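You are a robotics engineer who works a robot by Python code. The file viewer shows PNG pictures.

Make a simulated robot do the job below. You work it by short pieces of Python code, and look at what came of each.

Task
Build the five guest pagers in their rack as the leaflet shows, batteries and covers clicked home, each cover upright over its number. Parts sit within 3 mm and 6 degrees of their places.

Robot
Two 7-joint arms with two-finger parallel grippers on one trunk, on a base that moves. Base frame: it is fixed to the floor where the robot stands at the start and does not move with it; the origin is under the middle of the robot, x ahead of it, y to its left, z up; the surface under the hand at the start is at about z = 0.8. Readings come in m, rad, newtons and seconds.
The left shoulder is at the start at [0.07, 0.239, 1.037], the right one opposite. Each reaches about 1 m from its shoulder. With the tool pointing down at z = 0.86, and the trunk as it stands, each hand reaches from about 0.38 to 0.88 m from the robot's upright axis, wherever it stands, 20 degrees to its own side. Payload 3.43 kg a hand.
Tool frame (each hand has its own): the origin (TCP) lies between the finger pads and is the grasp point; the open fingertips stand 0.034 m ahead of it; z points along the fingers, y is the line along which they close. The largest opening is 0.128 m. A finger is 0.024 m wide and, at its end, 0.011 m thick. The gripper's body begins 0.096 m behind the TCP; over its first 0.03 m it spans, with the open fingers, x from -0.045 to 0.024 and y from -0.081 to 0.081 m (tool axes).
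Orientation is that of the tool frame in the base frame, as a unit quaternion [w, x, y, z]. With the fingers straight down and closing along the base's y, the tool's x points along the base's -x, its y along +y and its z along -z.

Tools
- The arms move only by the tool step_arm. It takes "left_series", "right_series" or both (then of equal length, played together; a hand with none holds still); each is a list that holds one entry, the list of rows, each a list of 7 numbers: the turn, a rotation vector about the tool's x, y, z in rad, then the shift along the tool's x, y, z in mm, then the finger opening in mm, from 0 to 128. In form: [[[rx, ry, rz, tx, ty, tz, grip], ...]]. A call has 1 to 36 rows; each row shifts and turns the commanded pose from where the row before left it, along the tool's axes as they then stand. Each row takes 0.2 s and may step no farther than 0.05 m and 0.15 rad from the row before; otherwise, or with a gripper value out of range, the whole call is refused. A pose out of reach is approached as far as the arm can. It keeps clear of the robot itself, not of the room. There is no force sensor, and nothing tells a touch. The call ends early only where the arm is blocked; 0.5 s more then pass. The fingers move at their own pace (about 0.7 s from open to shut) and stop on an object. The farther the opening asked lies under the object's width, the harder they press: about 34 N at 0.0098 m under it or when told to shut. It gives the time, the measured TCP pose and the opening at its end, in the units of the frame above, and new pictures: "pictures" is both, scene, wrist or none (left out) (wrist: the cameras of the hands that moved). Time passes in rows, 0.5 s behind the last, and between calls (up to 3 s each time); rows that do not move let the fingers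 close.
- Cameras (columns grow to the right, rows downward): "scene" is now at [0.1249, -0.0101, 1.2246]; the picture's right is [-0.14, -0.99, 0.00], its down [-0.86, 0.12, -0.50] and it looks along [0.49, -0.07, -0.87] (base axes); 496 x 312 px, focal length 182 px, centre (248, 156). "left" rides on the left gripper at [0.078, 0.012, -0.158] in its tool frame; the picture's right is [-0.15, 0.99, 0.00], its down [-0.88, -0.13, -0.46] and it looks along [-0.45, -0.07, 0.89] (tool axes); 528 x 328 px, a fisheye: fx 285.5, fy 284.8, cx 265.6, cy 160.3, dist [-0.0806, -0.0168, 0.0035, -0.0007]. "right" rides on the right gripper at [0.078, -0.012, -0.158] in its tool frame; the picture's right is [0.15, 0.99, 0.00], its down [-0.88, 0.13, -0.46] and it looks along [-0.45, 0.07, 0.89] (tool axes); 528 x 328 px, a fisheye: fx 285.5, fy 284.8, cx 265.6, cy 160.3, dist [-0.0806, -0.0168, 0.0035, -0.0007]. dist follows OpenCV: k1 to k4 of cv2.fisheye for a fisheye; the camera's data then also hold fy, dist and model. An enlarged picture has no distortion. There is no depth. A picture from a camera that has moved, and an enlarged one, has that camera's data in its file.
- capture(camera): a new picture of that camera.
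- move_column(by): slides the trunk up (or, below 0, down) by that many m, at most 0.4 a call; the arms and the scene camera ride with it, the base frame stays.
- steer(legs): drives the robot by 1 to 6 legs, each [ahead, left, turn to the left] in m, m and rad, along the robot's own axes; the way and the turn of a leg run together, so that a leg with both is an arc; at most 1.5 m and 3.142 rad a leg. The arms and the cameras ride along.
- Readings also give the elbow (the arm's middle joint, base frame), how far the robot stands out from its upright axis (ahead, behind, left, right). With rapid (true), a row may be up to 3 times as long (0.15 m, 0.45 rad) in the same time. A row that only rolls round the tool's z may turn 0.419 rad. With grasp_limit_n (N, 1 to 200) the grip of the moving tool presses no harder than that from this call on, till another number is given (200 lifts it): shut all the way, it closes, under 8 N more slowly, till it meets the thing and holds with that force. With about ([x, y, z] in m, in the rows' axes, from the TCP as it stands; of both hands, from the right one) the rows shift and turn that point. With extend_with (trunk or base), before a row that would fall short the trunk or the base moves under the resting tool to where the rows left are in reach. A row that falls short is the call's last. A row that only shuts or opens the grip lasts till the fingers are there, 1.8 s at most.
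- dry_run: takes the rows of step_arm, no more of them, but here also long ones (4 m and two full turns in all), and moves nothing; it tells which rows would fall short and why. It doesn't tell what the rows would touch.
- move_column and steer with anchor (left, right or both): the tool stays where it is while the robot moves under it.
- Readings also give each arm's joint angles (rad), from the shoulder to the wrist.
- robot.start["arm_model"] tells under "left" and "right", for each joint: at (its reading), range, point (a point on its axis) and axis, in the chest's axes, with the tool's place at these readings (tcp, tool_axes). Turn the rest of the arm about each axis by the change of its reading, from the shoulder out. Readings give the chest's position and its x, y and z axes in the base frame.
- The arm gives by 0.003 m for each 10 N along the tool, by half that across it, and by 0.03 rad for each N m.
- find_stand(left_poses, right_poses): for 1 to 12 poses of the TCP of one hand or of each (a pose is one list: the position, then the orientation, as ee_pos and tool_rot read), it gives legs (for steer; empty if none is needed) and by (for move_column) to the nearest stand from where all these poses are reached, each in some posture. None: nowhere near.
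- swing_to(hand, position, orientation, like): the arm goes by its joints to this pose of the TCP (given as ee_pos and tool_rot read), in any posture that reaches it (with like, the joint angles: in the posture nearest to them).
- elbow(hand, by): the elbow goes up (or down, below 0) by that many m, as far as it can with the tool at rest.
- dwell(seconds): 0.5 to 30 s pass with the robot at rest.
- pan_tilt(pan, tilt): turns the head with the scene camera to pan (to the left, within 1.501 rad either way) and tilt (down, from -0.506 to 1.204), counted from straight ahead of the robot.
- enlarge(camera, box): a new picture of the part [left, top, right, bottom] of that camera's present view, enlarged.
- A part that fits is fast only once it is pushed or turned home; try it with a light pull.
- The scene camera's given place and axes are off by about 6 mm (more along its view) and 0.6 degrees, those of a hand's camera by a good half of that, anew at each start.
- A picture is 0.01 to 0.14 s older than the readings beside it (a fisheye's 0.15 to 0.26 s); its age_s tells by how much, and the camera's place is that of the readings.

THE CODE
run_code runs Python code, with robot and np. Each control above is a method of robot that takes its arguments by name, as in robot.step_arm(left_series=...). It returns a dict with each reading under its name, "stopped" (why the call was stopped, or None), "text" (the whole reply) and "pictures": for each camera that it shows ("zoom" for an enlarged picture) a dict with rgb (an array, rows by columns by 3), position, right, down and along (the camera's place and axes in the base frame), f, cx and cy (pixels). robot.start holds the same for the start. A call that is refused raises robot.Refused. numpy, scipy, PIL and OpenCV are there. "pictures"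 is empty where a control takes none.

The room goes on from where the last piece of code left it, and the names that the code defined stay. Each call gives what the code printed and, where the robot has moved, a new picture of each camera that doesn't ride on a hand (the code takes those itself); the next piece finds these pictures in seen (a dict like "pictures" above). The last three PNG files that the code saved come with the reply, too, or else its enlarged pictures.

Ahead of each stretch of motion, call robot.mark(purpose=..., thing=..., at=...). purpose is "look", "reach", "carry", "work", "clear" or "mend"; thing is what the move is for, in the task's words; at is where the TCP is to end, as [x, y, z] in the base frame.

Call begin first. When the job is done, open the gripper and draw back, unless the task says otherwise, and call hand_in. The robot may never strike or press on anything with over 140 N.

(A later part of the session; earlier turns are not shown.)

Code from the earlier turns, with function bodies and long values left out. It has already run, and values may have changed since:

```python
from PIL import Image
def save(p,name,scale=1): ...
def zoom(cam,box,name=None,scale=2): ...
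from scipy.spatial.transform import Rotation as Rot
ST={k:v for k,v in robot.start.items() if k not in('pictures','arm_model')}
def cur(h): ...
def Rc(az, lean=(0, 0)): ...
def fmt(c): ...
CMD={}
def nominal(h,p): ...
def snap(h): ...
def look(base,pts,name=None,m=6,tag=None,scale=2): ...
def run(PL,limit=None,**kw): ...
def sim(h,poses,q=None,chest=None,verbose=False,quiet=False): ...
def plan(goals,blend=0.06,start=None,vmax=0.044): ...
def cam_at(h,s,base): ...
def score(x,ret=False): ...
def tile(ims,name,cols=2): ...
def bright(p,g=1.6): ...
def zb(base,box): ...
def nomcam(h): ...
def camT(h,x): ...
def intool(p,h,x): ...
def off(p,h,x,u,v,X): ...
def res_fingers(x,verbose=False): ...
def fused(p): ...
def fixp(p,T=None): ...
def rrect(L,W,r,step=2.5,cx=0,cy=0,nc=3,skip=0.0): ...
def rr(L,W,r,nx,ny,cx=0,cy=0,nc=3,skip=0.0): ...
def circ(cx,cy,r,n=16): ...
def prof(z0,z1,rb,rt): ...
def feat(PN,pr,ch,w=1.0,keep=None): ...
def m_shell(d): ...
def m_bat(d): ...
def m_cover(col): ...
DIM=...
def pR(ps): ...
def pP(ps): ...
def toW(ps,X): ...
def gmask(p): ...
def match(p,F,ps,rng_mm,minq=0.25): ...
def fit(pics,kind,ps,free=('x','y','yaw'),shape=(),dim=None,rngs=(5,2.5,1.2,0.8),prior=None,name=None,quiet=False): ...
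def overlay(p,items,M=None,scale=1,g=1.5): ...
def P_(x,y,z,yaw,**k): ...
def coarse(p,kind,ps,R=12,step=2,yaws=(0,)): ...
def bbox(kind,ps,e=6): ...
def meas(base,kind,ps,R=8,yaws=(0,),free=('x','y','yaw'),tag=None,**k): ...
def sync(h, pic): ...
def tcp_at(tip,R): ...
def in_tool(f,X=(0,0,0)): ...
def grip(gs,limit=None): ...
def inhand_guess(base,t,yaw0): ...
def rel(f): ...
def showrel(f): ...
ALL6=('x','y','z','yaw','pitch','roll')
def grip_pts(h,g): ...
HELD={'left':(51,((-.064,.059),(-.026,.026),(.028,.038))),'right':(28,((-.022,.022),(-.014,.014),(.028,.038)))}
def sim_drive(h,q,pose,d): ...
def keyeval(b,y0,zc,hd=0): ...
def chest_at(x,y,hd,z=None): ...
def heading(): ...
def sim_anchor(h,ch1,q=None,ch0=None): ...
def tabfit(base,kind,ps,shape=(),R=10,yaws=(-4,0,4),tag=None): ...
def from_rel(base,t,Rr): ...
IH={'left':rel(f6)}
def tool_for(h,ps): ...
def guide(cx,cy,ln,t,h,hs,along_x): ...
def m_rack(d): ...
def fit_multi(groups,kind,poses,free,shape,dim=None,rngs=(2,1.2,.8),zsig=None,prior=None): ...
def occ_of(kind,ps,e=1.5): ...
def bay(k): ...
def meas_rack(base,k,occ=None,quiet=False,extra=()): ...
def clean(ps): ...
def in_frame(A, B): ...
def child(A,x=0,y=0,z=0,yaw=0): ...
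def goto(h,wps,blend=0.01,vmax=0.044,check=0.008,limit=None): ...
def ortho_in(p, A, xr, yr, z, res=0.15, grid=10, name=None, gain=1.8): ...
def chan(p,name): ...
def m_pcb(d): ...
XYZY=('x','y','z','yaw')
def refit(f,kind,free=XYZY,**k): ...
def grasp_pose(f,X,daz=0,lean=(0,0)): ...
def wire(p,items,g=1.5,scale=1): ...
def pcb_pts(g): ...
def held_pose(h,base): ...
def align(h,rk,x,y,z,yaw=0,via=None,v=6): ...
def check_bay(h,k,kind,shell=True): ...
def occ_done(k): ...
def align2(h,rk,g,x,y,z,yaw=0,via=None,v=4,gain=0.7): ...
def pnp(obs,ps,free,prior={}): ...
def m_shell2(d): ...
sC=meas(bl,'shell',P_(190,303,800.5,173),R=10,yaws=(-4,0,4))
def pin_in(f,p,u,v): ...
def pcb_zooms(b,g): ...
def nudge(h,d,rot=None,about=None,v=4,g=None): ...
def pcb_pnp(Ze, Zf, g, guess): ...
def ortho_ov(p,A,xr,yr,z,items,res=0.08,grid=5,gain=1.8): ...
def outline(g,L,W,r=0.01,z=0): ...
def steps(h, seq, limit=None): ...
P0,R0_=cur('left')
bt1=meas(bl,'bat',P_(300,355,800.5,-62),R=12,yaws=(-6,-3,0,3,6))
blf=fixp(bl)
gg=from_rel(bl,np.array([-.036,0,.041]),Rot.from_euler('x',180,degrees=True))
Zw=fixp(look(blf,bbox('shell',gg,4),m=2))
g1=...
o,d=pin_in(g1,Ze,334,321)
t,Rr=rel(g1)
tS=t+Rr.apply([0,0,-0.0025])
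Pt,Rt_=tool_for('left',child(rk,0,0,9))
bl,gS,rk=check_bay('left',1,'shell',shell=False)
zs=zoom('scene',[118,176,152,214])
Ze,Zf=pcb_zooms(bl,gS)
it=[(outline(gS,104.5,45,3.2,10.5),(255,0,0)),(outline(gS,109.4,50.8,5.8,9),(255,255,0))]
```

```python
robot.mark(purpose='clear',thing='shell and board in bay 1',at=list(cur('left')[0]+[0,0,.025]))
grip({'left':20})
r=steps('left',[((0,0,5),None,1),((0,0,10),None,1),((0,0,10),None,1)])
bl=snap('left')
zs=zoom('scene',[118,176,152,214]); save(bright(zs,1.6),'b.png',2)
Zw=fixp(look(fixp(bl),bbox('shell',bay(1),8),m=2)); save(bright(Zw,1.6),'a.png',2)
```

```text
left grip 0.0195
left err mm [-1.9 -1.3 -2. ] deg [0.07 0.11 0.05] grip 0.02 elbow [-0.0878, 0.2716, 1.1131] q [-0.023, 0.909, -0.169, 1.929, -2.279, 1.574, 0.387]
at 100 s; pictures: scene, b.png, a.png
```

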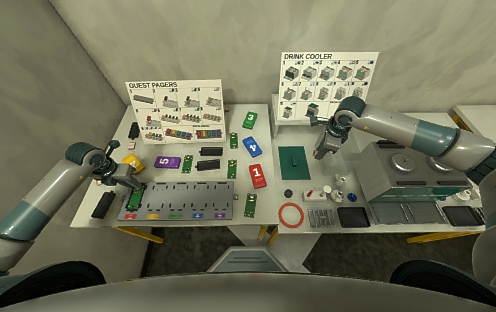

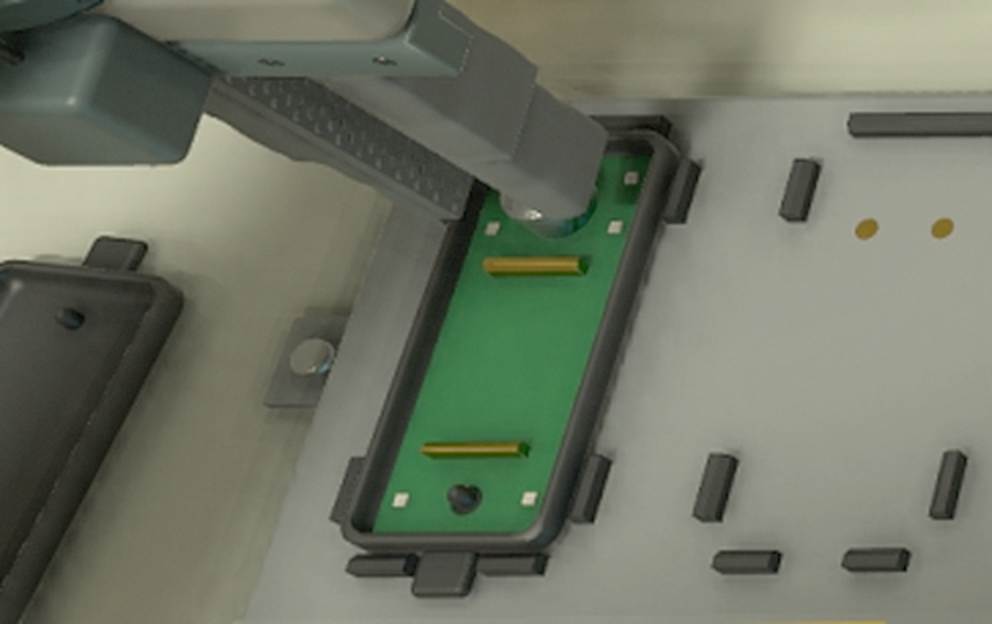

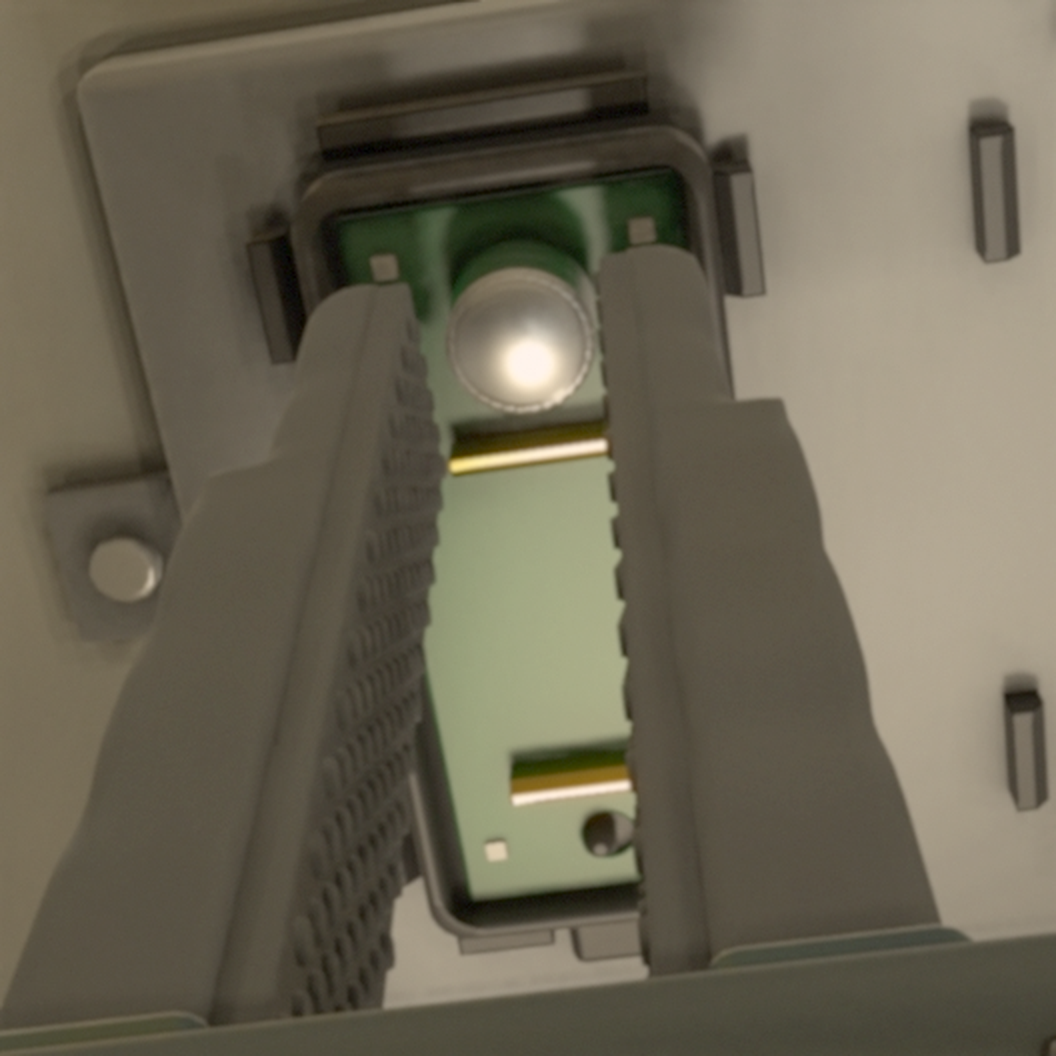

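```python
rk=meas_rack(bl,1,occ_of('shell',bay(1),0.5))
gp=pnp([(Zw,384/2,267/2,(43.8,16,1.8)),(Zw,641/2,230/2,(43.8,-16,1.8)),(Zw,496/2,851/2,(-42,16,1.8)),(Zw,521/2,340/2,(36,0,14.2))],child(rk,0,0,3),XYZY); print(in_frame(rk,gp))
Zw_a,rk_a=Zw,rk
robot.mark(purpose='reach',thing='battery for bay 1',at=[0.3034,0.3535,0.84])
CMD['left']=cur('left')+(20,); P0=CMD['left'][0]
Pg,Rg=grasp_pose(bt1,(0,0,5.5))
r=goto('left',[(P0+[0.012,0.05,0.012],Rc(-15),30),(Pg+[0,-0.01,.04],Rg,42),(Pg+[0,0,.022],Rg,42)],blend=0.03)
bl=snap('left'); save(bl,'b.png',2)
bt1=meas(bl,'bat',clean(bt1),R=6,free=XYZY)
pb=meas(bl,'pcb',child(bay(1),-1,-1.5,4),R=4,free=XYZY,dim=dict(DIM['pcb'],full=1))
rk=meas_rack(bl,1,occ_of('shell',bay(1),0.5)); print(in_frame(rk,pb))
tile([bt1['img'],pb['img'],rk['img']],'a.png')
```

```text
rack {'x': 222.62, 'y': 166.27, 'z': 817.26, 'yaw': 0.06, 'pitch': -0.01, 'roll': 0.01, 'n': 108.0, 'rms': 0.07} of 118 {}
pnp rms 0.05
(array([-0.8503, -1.1785,  5.5762]), array([0.0746, 0.    , 0.    ]))
left err mm [0.7 2.1 0.1] deg [-0.26  0.01 -0.18] grip 0.042 elbow [-0.0276, 0.2994, 1.1734] q [0.262, 1.058, -0.354, 1.285, -2.033, 1.384, -1.1]
bat {'x': 303.17, 'y': 353.74, 'z': 799.74, 'yaw': -58.75, 'n': 60.0, 'rms': 0.03} of 60 {}
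pcb {'x': 221.83, 'y': 165.77, 'z': 820.92, 'yaw': -0.31, 'pitch': 0.0, 'roll': 0.0, 'n': 134.0, 'rms': 0.18} of 156 {}
rack {'x': 223.45, 'y': 166.83, 'z': 816.14, 'yaw': -0.13, 'pitch': -0.36, 'roll': 0.12, 'n': 213.0, 'rms': 0.2} of 267 {}
(array([-1.5865, -1.046 ,  4.7875]), array([-0.1761,  0.3613, -0.1213]))
at 103 s; pictures: scene, b.png, a.png
```

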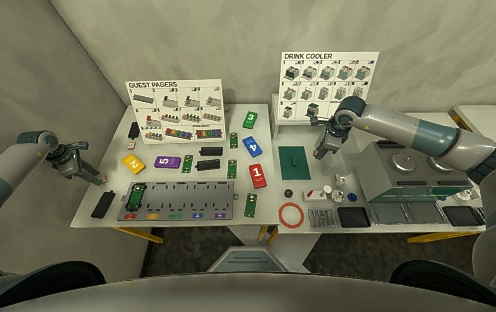

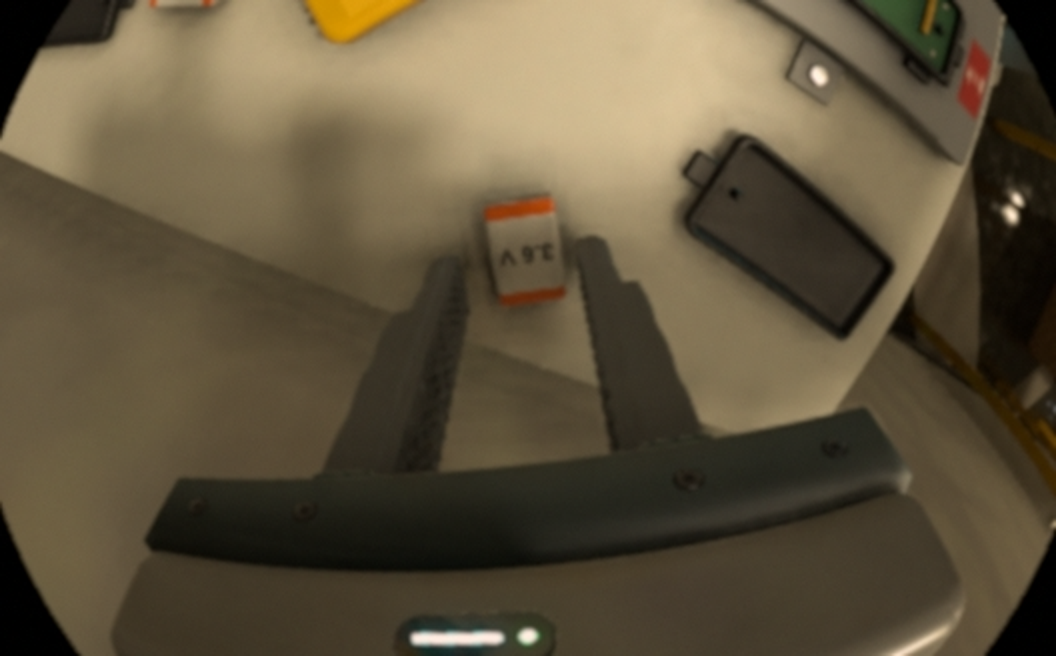

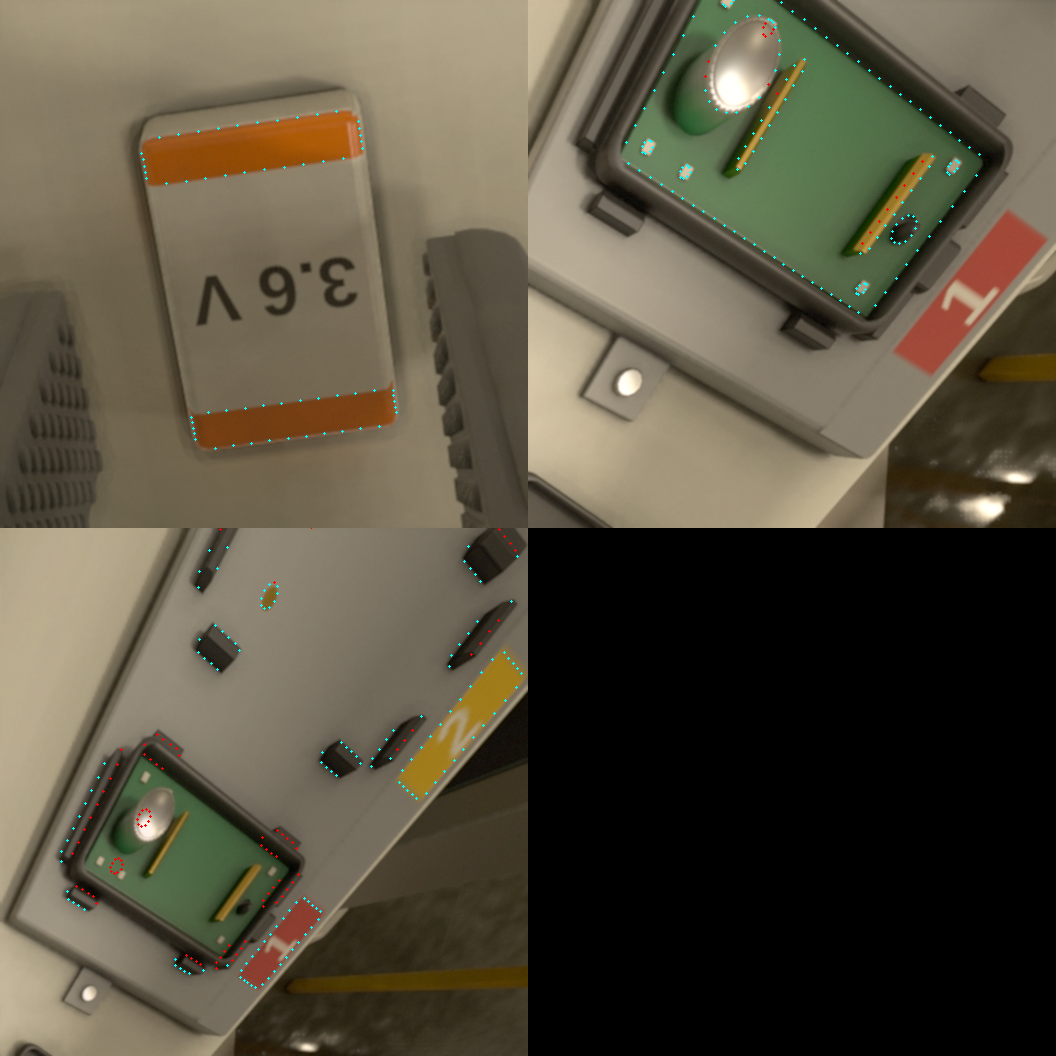

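```python
SEATP={1:(-1.0,-1.15,0.0)}; PZ=4.8
sC=meas(bl,'shell',clean(sC),R=6,yaws=(-2,0,2))
sync('left',bt1['pic']); Pg,Rg=grasp_pose(bt1,(0,0,5.3))
r=goto('left',[(Pg,Rg,40,8)],vmax=0.012)
bl=snap('left'); bt1=meas(bl,'bat',clean(bt1),R=3,free=XYZY); print(in_tool(bt1,(0,0,10))); showrel(bt1); tile([bt1['img'],sC['img']],'a.png')
```

```text
shell {'x': 193.89, 'y': 300.48, 'z': 800.5, 'yaw': 172.93, 'n': 68.0, 'rms': 0.2} of 104 {}
left err mm [ 1.3 -0.1 -0.4] deg [-0.36  0.07 -0.07] grip 0.0399 elbow [-0.0227, 0.2969, 1.1663] q [0.265, 1.026, -0.374, 1.241, -2.051, 1.351, -1.115]
bat {'x': 303.63, 'y': 354.11, 'z': 796.71, 'yaw': -58.75, 'n': 60.0, 'rms': 0.04} of 60 {}
[-1.2066 -0.0671 31.8579]
  in tool [-1.25 -0.1  41.86] ypr [-0.02  0.25  0.21]
at 104 s; pictures: scene, a.png
```

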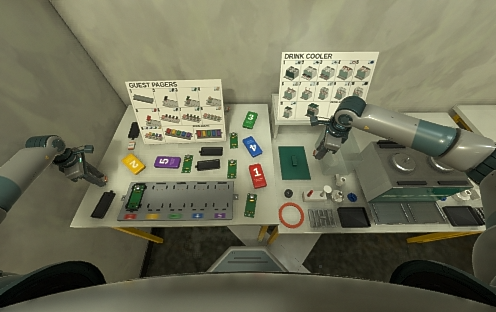

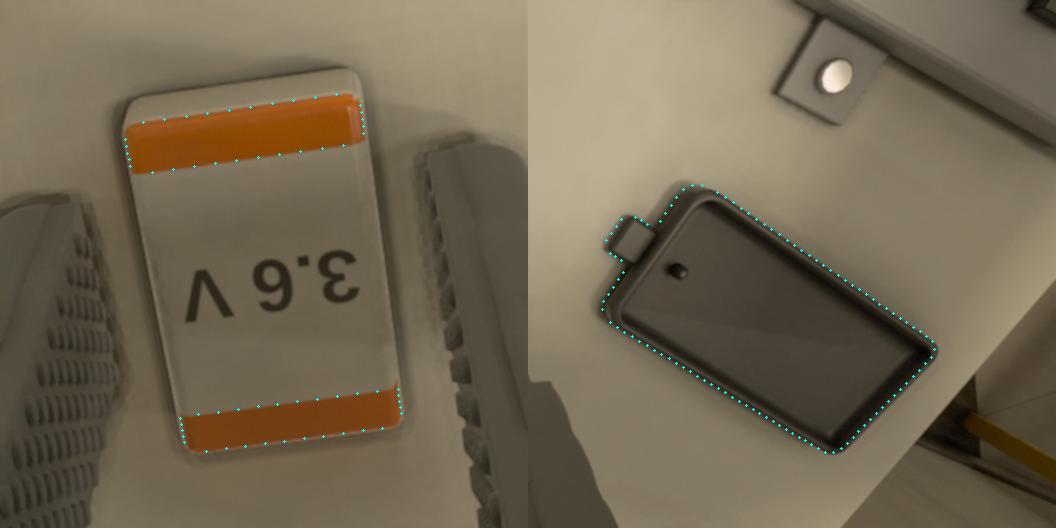

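```python
blf=fixp(bl)
for m in (1,3,6,10,15,22,30,45,60):
    z_=fixp(look(blf,bbox('bat',bt1,1),m=m)); f=fit(z_,'bat',clean(bt1),free=XYZY,rngs=(1.5,1,.8),quiet=True); f['pic']=z_
    print(m,z_['f'],z_['cx'],z_['cy'],z_['rgb'].shape,(rel(f)[0]*1000).round(2),round(f['rms'],3))
print(blf['T'][0],cur('left')[0],nominal('left',bl)[0])
```

```text
1 1969.7 303.7 425.7 (528, 528, 3) [-1.22 -0.08 41.74] 0.047
3 1969.7 303.7 426.2 (528, 528, 3) [-1.24 -0.08 41.77] 0.042
6 1860.8 301.5 417.7 (528, 528, 3) [-1.28 -0.13 41.99] 0.043
10 1683.7 298.3 404.3 (528, 528, 3) [-1.21 -0.08 41.69] 0.041
15 1502.1 294.9 390.3 (528, 528, 3) [-1.18 -0.06 41.6 ] 0.046
22 1301.6 291.1 375.1 (528, 528, 3) [-1.13 -0.04 41.41] 0.059
30 1126.1 288.0 362.1 (528, 528, 3) [-1.1  -0.04 41.35] 0.069
45 889.9 283.9 345.5 (528, 528, 3) [-1.01 -0.1  41.19] 0.085
60 724.4 281.2 334.7 (528, 528, 3) [-0.92 -0.02 40.88] 0.115
[0.3042 0.3532 0.8386] [0.3045 0.3536 0.8386] [ 0.0785  0.0128 -0.1579]
at 104 s; pictures: 350_zoom.png, 351_zoom.png, 352_zoom.png
```

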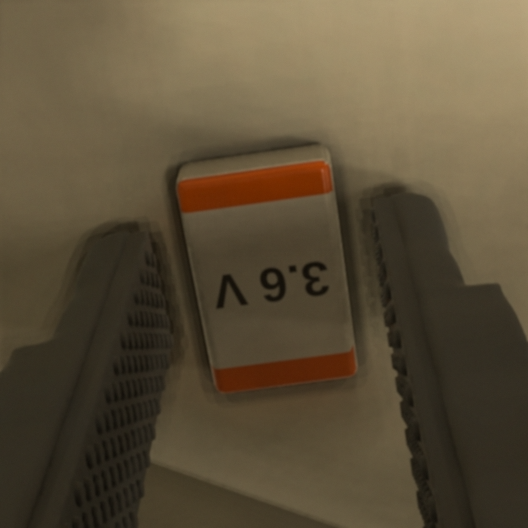

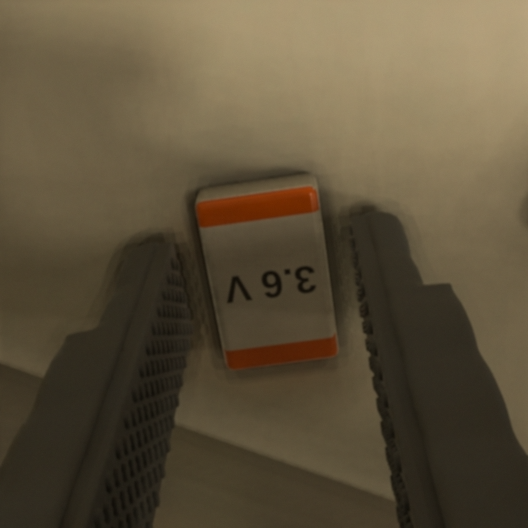

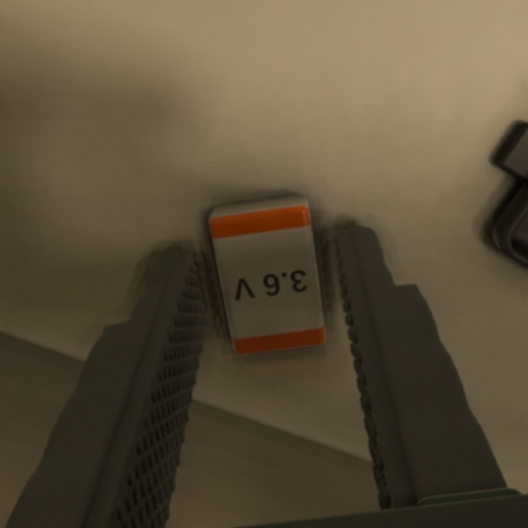

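```python
d=cur('left')[1].apply([-1.0,0,2.2])
r=steps('left',[(d,None,1)])
bl=snap('left'); bt1=meas(bl,'bat',clean(bt1),R=3,free=XYZY); print(in_tool(bt1,(0,0,10)))
if 27.5<in_tool(bt1,(0,0,10))[2]<30.6:
    grip({'left':0},25); HELD['left']=(28,((-.022,.022),(-.014,.014),(.028,.04)))
    bl=snap('left'); hb=meas(bl,'bat',clean(bt1),R=2,free=ALL6); showrel(hb); tile([hb['img']],'a.png',1)
```

```text
left err mm [ 1.5 -1.1  0.4] deg [-0.2   0.11 -0.07] grip 0.0399 elbow [-0.0227, 0.2948, 1.1643] q [0.267, 1.025, -0.375, 1.236, -2.051, 1.349, -1.119]
bat {'x': 303.18, 'y': 354.63, 'z': 798.18, 'yaw': -58.74, 'n': 60.0, 'rms': 0.04} of 60 {}
[-1.2897 -0.3345 28.9433]
left grip 0.027
bat {'x': 303.48, 'y': 354.44, 'z': 799.23, 'yaw': -58.47, 'pitch': -0.05, 'roll': -0.62, 'n': 49.0, 'rms': 0.02} of 49 {}
  in tool [-0.99 -0.16 37.28] ypr [ 0.21 -0.08 -0.5 ]
at 106 s; pictures: scene, a.png
```

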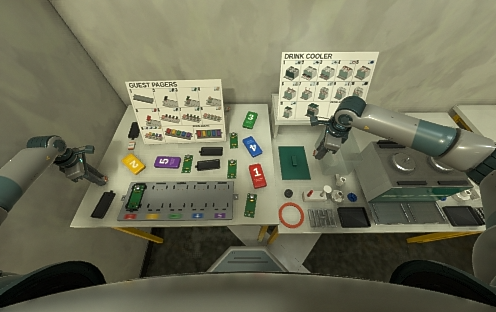

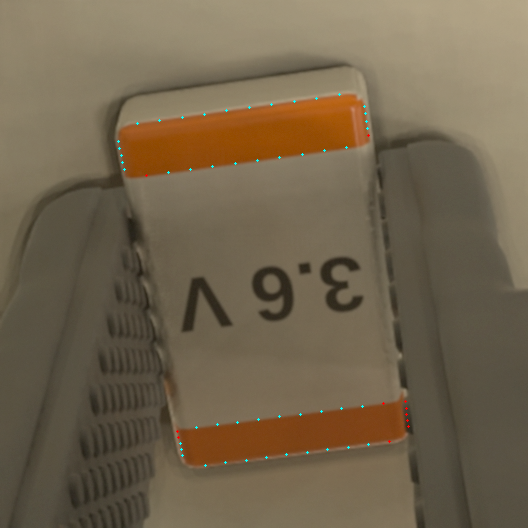

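```python
SETTLE=3
def goto(h,wps,blend=0.01,vmax=0.044,check=0.008,limit=None,settle=None):
    PL=plan({h:wps},blend,vmax=vmax); _,_,w,e=sim(h,PL[h],quiet=True)
    if min(w.values())<check or e>0.002: print('NOT RUN',fmt(w),e); return None
    PL[h]+=[PL[h][-1]]*(SETTLE if settle is None else settle)
    return run(PL,limit)
hb=refit(hb,'bat',free=XYZY); showrel(hb)
IH['left']=rel(hb); sync('left',hb['pic']); P0,R0_=CMD['left'][:2]
BX=-5.98
Pt,Rt_=tool_for('left',child(bay(1),-1+BX,-1.15,18))
robot.mark(purpose='carry',thing='battery into board 1',at=list(Pt))
r=goto('left',[(P0+[0,-0.004,0.05],R0_,0),(Pt+[0.003,0.012,0.02],Rt_,0),(Pt,Rt_,0)],blend=0.03)
bl=snap('left'); save(bl,'b.png',2)
hb=meas(bl,'bat',held_pose('left',bl),R=1,free=XYZY); showrel(hb); IH['left']=rel(hb)
def meas_pcb(base,k,occ,guess=None):
    b=dict(base); b['occ']=occ; s=SEATP.get(k,(0,0,0))
    return meas(b,'pcb',guess or child(bay(k),s[0],s[1],PZ,s[2]),R=4,free=XYZY,dim=dict(DIM['pcb'],full=1))
rk=meas_rack(bl,1,occ_of('bat',hb)+occ_of('shell',bay(1),.5)); print(in_frame(rk,hb))
pb=meas_pcb(bl,1,occ_of('bat',hb,.5),child(rk,-1,-1.15,PZ)); print(in_frame(rk,pb),in_frame(pb,hb))
tile([hb['img'],pb['img']],'a.png')
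```

```text
bat {'x': 303.48, 'y': 354.44, 'z': 799.23, 'yaw': -58.47, 'pitch': -0.05, 'roll': -0.62, 'n': 49.0, 'rms': 0.02} of 49 {}
  in tool [-0.99 -0.16 37.28] ypr [ 0.21 -0.08 -0.5 ]
left err mm [ 0.5 -2.   1.6] deg [ 0.08 -0.08 -0.02] grip 0.027 elbow [-0.0981, 0.2758, 1.1222] q [-0.084, 0.942, -0.183, 1.97, -2.262, 1.588, 0.431]
bat {'x': 217.38, 'y': 162.95, 'z': 834.63, 'yaw': -0.25, 'pitch': -0.05, 'roll': 0.03, 'n': 45.0, 'rms': 0.03} of 45 {}
  in tool [-0.94 -0.19 37.16] ypr [-0.03 -0.09 -0.5 ]
rack {'x': 222.59, 'y': 165.87, 'z': 815.36, 'yaw': -0.04, 'pitch': -0.19, 'roll': -0.01, 'n': 184.0, 'rms': 0.13} of 199 {}
(array([-5.1422, -2.9236, 19.2889]), array([-0.219 ,  0.1351,  0.038 ]))
pcb {'x': 221.68, 'y': 164.65, 'z': 821.49, 'yaw': 0.03, 'pitch': -0.19, 'roll': -0.01, 'n': 114.0, 'rms': 0.14} of 117 {}
(array([-0.8887, -1.2156,  6.1274]), array([ 0.0701, -0.    ,  0.0002])) (array([-4.2556, -1.7027, 13.1615]), array([-0.2892,  0.1351,  0.0378]))
at 108 s; pictures: scene, b.png, a.png
```

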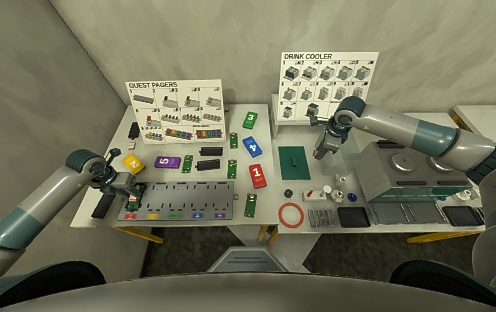

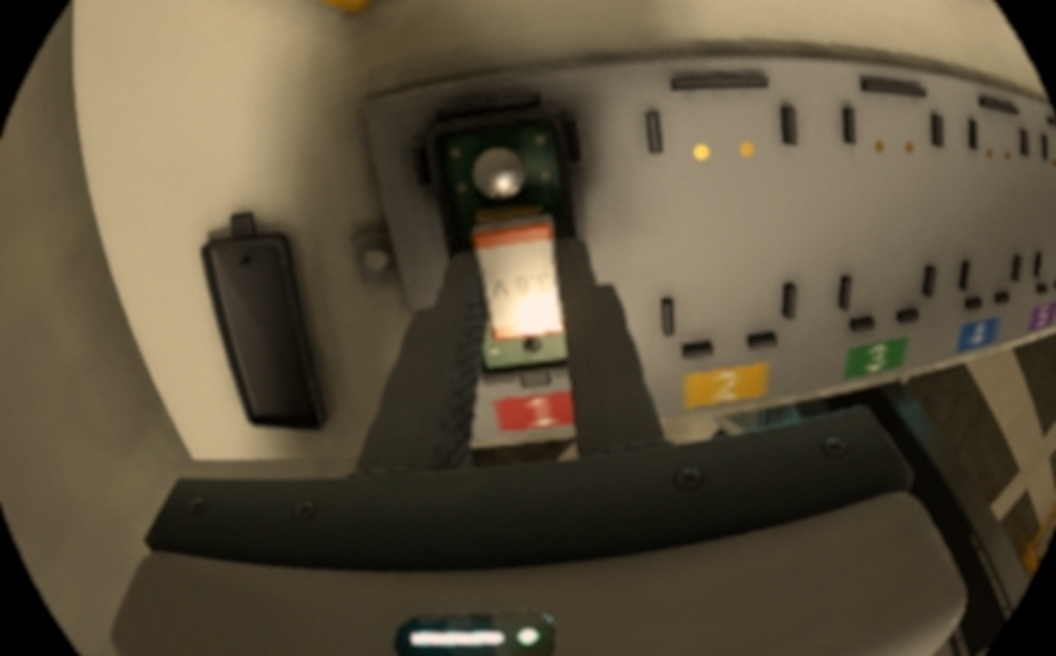

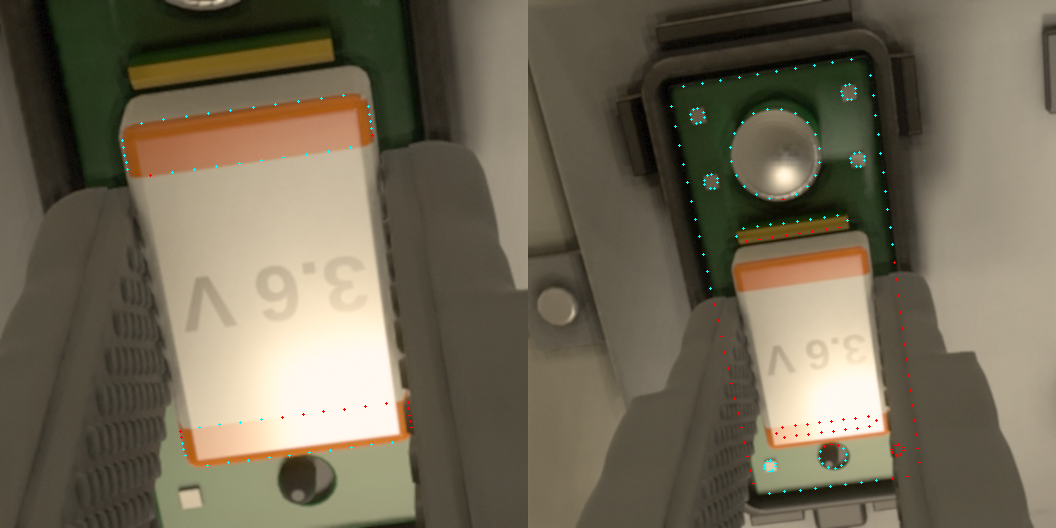

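```python
def check_bat(h,k,pb0,held=True,guess=None):
    b=snap(h); hb=meas(b,'bat',guess or held_pose(h,b),R=1 if held else 3,free=XYZY,quiet=True)
    bb=dict(b); bb['occ']=occ_of('bat',hb,.5); pb=meas(bb,'pcb',clean(pb0),R=4,free=XYZY,dim=dict(DIM['pcb'],full=1),quiet=True)
    t,a=in_frame(pb,hb); print('battery on board',(t-[BX,0,0]).round(2),a.round(2),'n',hb['n'],pb['n'],'rms %.2f %.2f'%(hb['rms'],pb['rms'])); showrel(hb)
    tile([hb['img'],pb['img']],'a.png'); return b,hb,pb
r=align('left',pb,BX,0,9,via=11)
bl,hb,pb=check_bat('left',1,pb)
```

```text
left err mm [-0.3  1.2 -3.6] deg [-0.03  0.1   0.28] grip 0.027 elbow [-0.1008, 0.278, 1.1212] q [-0.093, 0.941, -0.182, 1.96, -2.265, 1.578, 0.431]
battery on board [-0.09  0.42  7.92] [0.16 0.15 0.07] n 45 123 rms 0.03 0.14
  in tool [-1.   -0.22 37.36] ypr [-0.04 -0.09 -0.5 ]
at 109 s; pictures: scene, a.png
```

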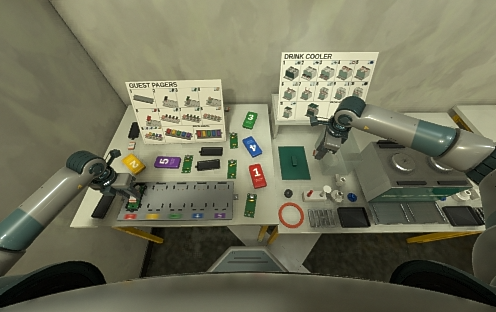

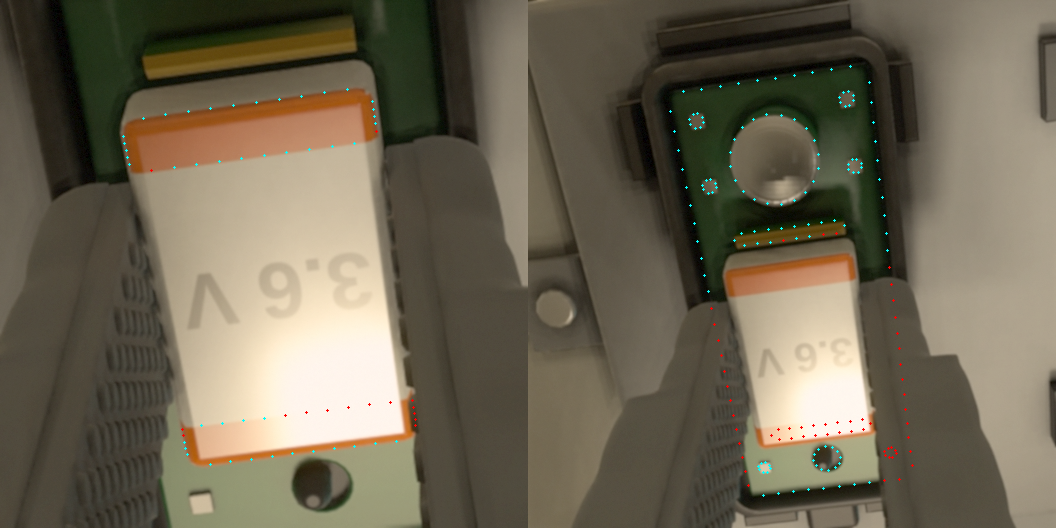

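```python
r=steps('left',[((0,-0.3,-7.0),None,3),((0,0,0),None,3)])
bl,hb,pb=check_bat('left',1,pb)
zs=zoom('scene',[118,176,152,214]); save(bright(zs,1.6),'b.png',2)
```

```text
left err mm [-1.3  1.3  0.7] deg [-0.03  0.1   0.28] grip 0.027 elbow [-0.1043, 0.2776, 1.1224] q [-0.096, 0.937, -0.185, 1.953, -2.271, 1.567, 0.428]
battery on board [-1.15  0.15  3.32] [ 0.13  0.14 -0.04] n 45 128 rms 0.03 0.13
  in tool [-0.97 -0.23 37.29] ypr [-0.08 -0.09 -0.5 ]
at 111 s; pictures: scene, a.png, b.png
```

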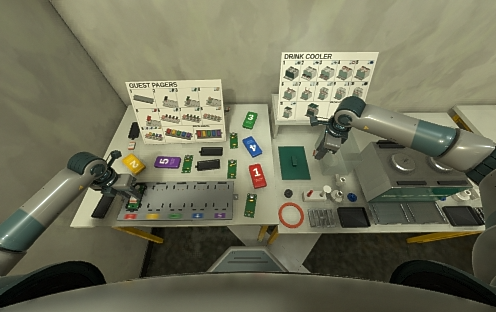

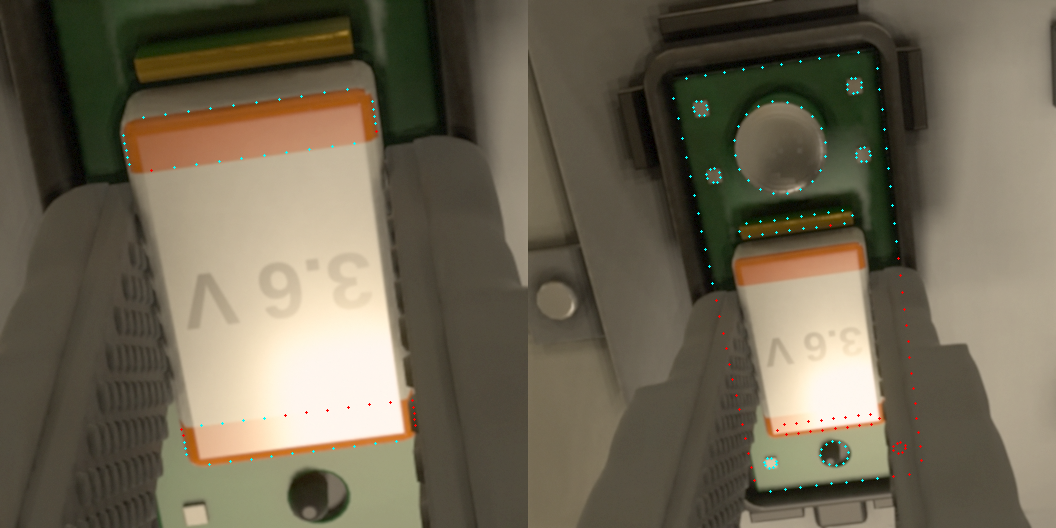

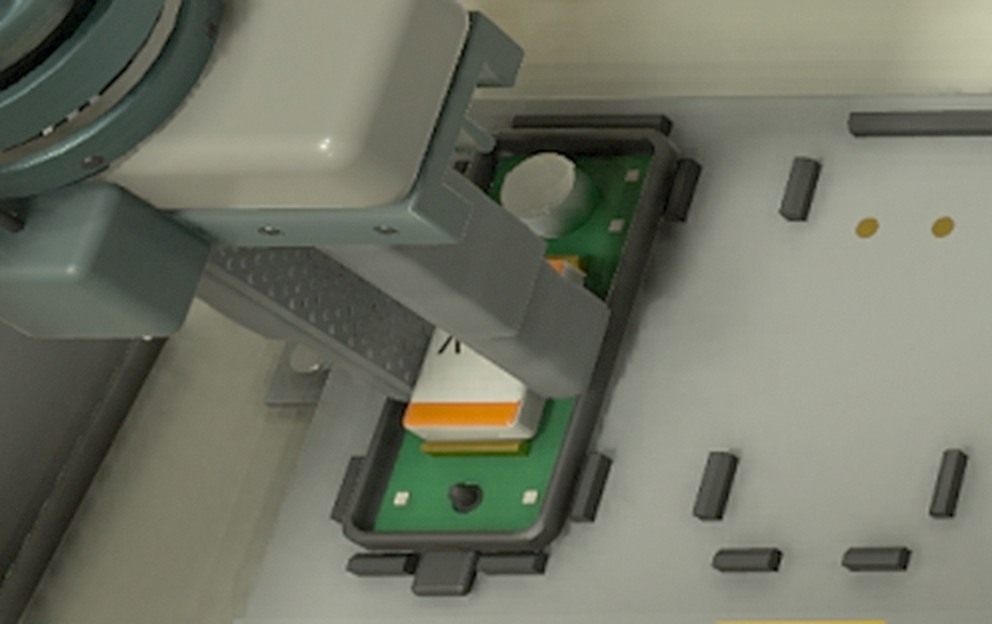

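```python
r=steps('left',[((0.6,0,2.2),None,1,36),((0,0,0),None,4,36)]); HELD['left']=(0,None)
bl,hb,pb=check_bat('left',1,pb,held=False,guess=child(pb,BX-.5,0,2.5))
zs=zoom('scene',[118,176,152,214]); save(bright(zs,1.6),'b.png',2)
f=fit(hb['pic'],'bat',clean(hb),free=ALL6,rngs=(1.2,.8)); print(in_frame(pb,f))
```

```text
left err mm [-1.3  0.9 -0.5] deg [-0.14  0.22  0.28] grip 0.036 elbow [-0.106, 0.2776, 1.1231] q [-0.096, 0.939, -0.183, 1.955, -2.267, 1.569, 0.428]
battery on board [-0.73  0.91  1.15] [ 0.11 -0.    0.  ] n 55 130 rms 0.04 0.12
  in tool [-0.56 -0.55 40.71] ypr [ 0.14 -0.29 -0.42]
bat {'x': 215.06, 'y': 165.53, 'z': 822.04, 'yaw': 0.4, 'pitch': -0.64, 'roll': -0.01, 'n': 55.0, 'rms': 0.01} of 55 {}
(array([-6.4744,  0.8765,  1.5384]), array([ 0.0798, -0.4477,  0.002 ]))
at 112 s; pictures: scene, a.png, b.png
```

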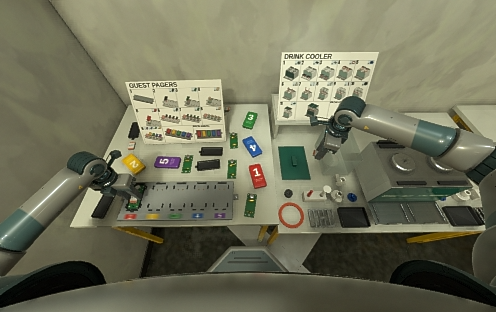

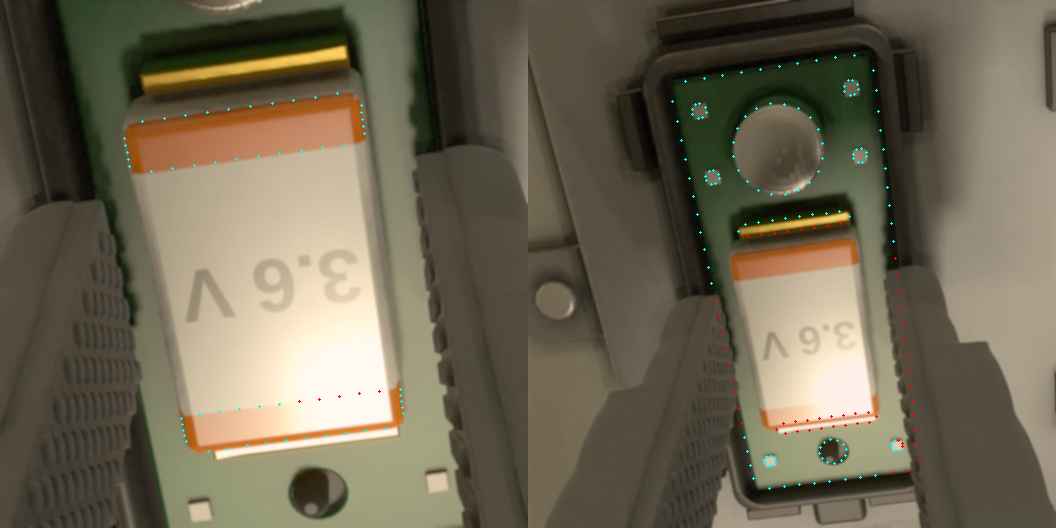

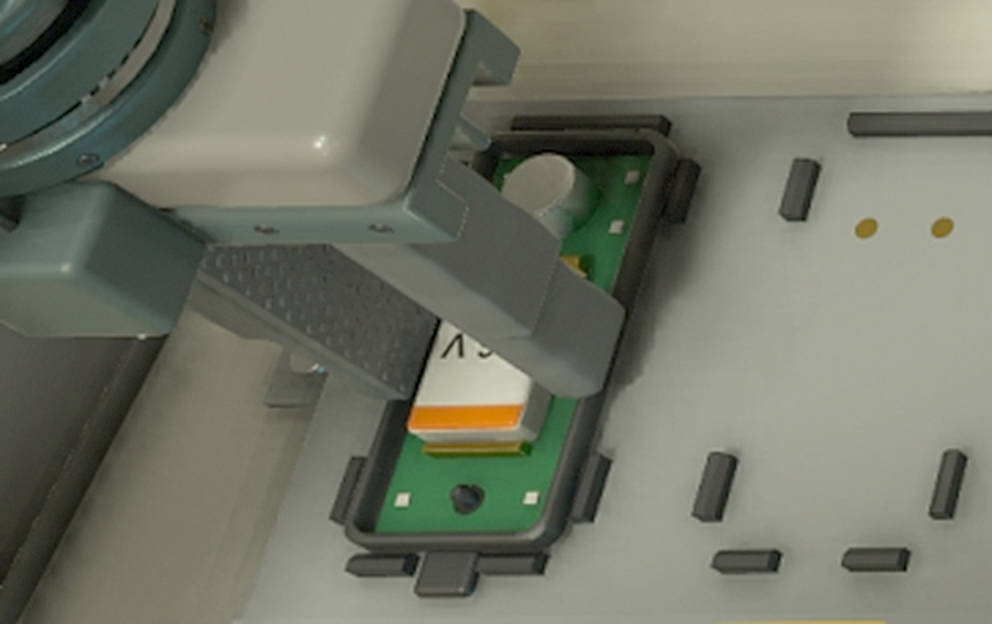

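```python
zs0=zs
robot.mark(purpose='work',thing='battery 1 pressed home',at=list(cur('left')[0]-[0,0,.003]))
r=steps('left',[((0,0,8),None,2,36),((0,0,0),None,2,3)])
r=steps('left',[((0,0,-8),None,2),((0,0,-6),None,2),((0,0,0),None,3)])
zs1=zoom('scene',[118,176,152,214]); bl=snap('left'); Zw=fixp(look(fixp(bl),bbox('pcb',pb,6),m=2))
print(ST['chest position'],ST['chest axes'])
tile([bright(zs0),bright(zs1)],'a.png'); save(bright(Zw),'b.png',1)
```

```text
left err mm [ 0.7  1.3 -1.6] deg [-0.03  0.22  0.17] grip 0.0066 elbow [-0.1028, 0.2776, 1.1238] q [-0.089, 0.948, -0.18, 1.965, -2.253, 1.585, 0.435]
left err mm [-0.  -1.2 10.5] deg [-0.03  0.22  0.17] grip 0.0033 elbow [-0.1001, 0.2757, 1.1227] q [-0.08, 0.941, -0.187, 1.948, -2.255, 1.578, 0.424]
[-0.186, -0.306, 1.3814] [[1.0, -0.0093, -0.0005], [0.0093, 1.0, 0.0018], [0.0005, -0.0018, 1.0]]
at 115 s; pictures: scene, a.png, b.png
```

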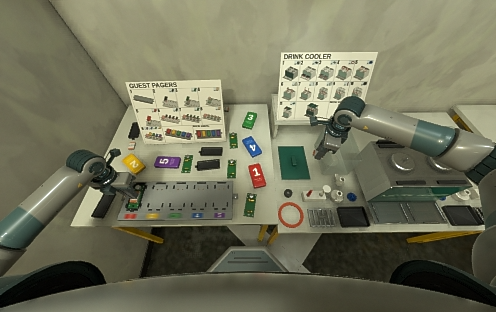

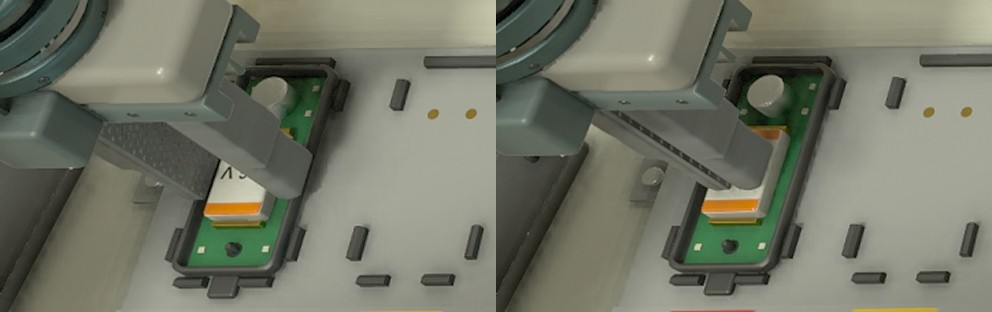

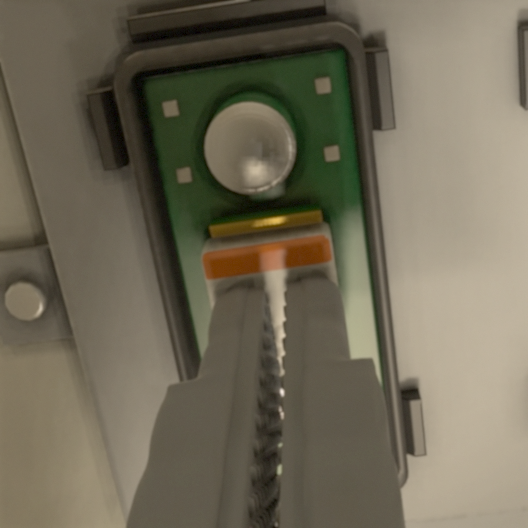

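```python
robot.mark(purpose='clear',thing='battery 1',at=list(cur('left')[0]+[0,0,.025]))
r=steps('left',[((0,0,14),None,1),((0,0,22),None,2,72),((0,0,0),None,3,72)])
bl,hb2,pb2=check_bat('left',1,pb,held=False,guess=child(pb,BX-.5,0.8,1.2))
f=fit(hb2['pic'],'bat',clean(hb2),free=ALL6,rngs=(1.2,.8)); print(in_frame(pb2,f))
zs2=zoom('scene',[118,176,152,214])
def crop(z,b,s=5): return Image.fromarray(bright(z,1.4)['rgb']).crop(b).resize(((b[2]-b[0])*s,(b[3]-b[1])*s),Image.BICUBIC)
tile([crop(z_,(185,190,290,270)) for z_ in (zs0,zs1,zs2)],'b.png')
```

```text
left err mm [ 0.1  1.9 -1.7] deg [-0.26 -0.01  0.28] grip 0.0718 elbow [-0.0994, 0.2809, 1.1329] q [-0.091, 0.967, -0.147, 2.011, -2.222, 1.62, 0.454]
battery on board [-0.66  0.16  0.79] [ 0.52 -0.    0.  ] n 60 163 rms 0.04 0.11
  in tool [-1.23  0.52 70.79] ypr [ 0.17 -0.09 -0.21]
bat {'x': 215.93, 'y': 164.7, 'z': 821.58, 'yaw': 0.44, 'pitch': -0.61, 'roll': 0.07, 'n': 60.0, 'rms': 0.02} of 60 {}
(array([-6.4403,  0.1501,  1.1589]), array([ 0.4931, -0.4193,  0.0841]))
at 116 s; pictures: scene, a.png, b.png
```

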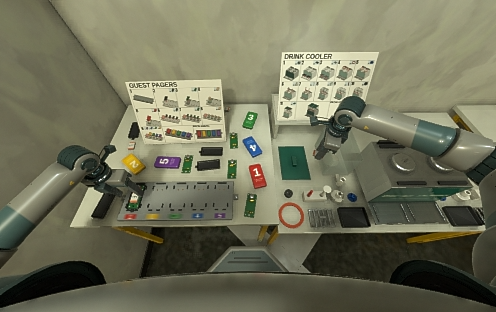

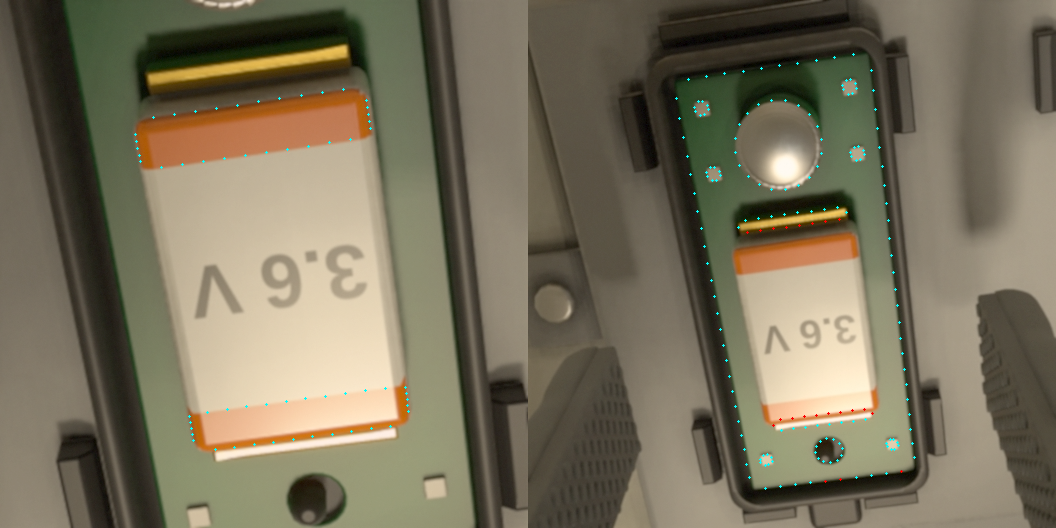

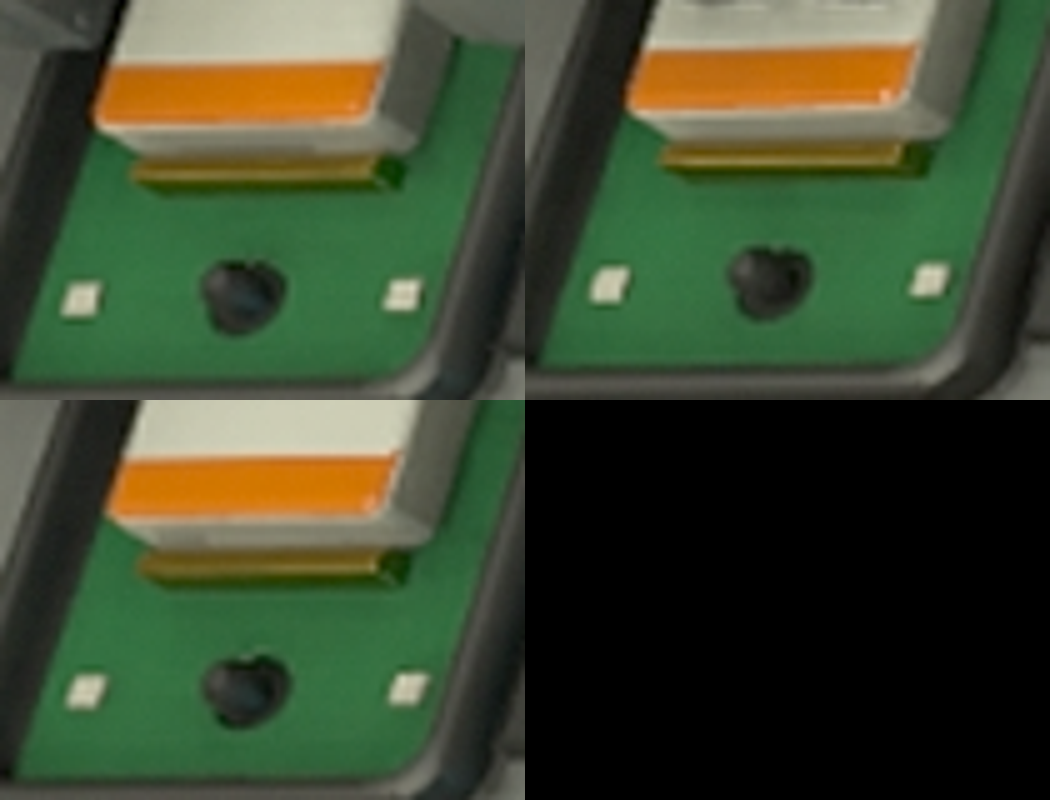

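```python
robot.mark(purpose='work',thing='light pull on battery 1',at=list(cur('left')[0]-[0,0,.03]))
sync('left',hb2['pic']); CMD['left']=CMD['left'][:2]+(72,)
Pg,Rg=grasp_pose(hb2,(0,0,7.0))
r=goto('left',[(Pg+[0,0,.012],Rg,36),(Pg,Rg,36,6)],vmax=0.015)
bl,hb3,pb3=check_bat('left',1,pb2,held=False,guess=clean(hb2)); top=in_tool(hb3,(0,0,10)); print(top)
if 29.3<top[2]<32:
    grip({'left':0},10)
    zA=zoom('scene',[118,176,152,214])
    r=steps('left',[((0,0,3.5),None,2),((0,0,0),None,3)])
    zB=zoom('scene',[118,176,152,214])
    bl,hb4,pb4=check_bat('left',1,pb3,held=False,guess=child(hb3,z=3)); rk=meas_rack(bl,1,occ_of('shell',bay(1),.5)); print(in_frame(rk,pb4))
    tile([crop(z_,(165,190,290,300),4) for z_ in (zA,zB)],'b.png')
```

```text
left err mm [-0.6 -0.   1.1] deg [ 0.11  0.23 -0.13] grip 0.0362 elbow [-0.1065, 0.2791, 1.1208] q [-0.099, 0.941, -0.178, 1.953, -2.26, 1.571, 0.424]
battery on board [-0.73  0.15  1.01] [ 0.49 -0.    0.  ] n 54 131 rms 0.03 0.10
  in tool [ 0.94  0.87 41.54] ypr [ 0.17 -0.42 -0.16]
[ 0.8683  0.847  31.5385]
left grip 0.0276
left err mm [-1.4  1.6 -0.4] deg [-0.    0.11 -0.24] grip 0.0276 elbow [-0.1076, 0.2786, 1.1271] q [-0.103, 0.946, -0.173, 1.962, -2.253, 1.571, 0.428]
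battery on board [-1.    0.35  0.12] [ 0.48 -0.    0.  ] n 47 125 rms 0.03 0.10
  in tool [ 0.99 -0.28 41.86] ypr [ 0.41 -0.3  -0.08]
rack {'x': 221.99, 'y': 165.91, 'z': 814.96, 'yaw': 0.03, 'pitch': -0.3, 'roll': -0.03, 'n': 172.0, 'rms': 0.11} of 189 {}
(array([-0.2085, -0.4883,  9.7581]), array([0.1604, 0.1091, 0.0217]))
at 121 s; pictures: scene, a.png, b.png
```

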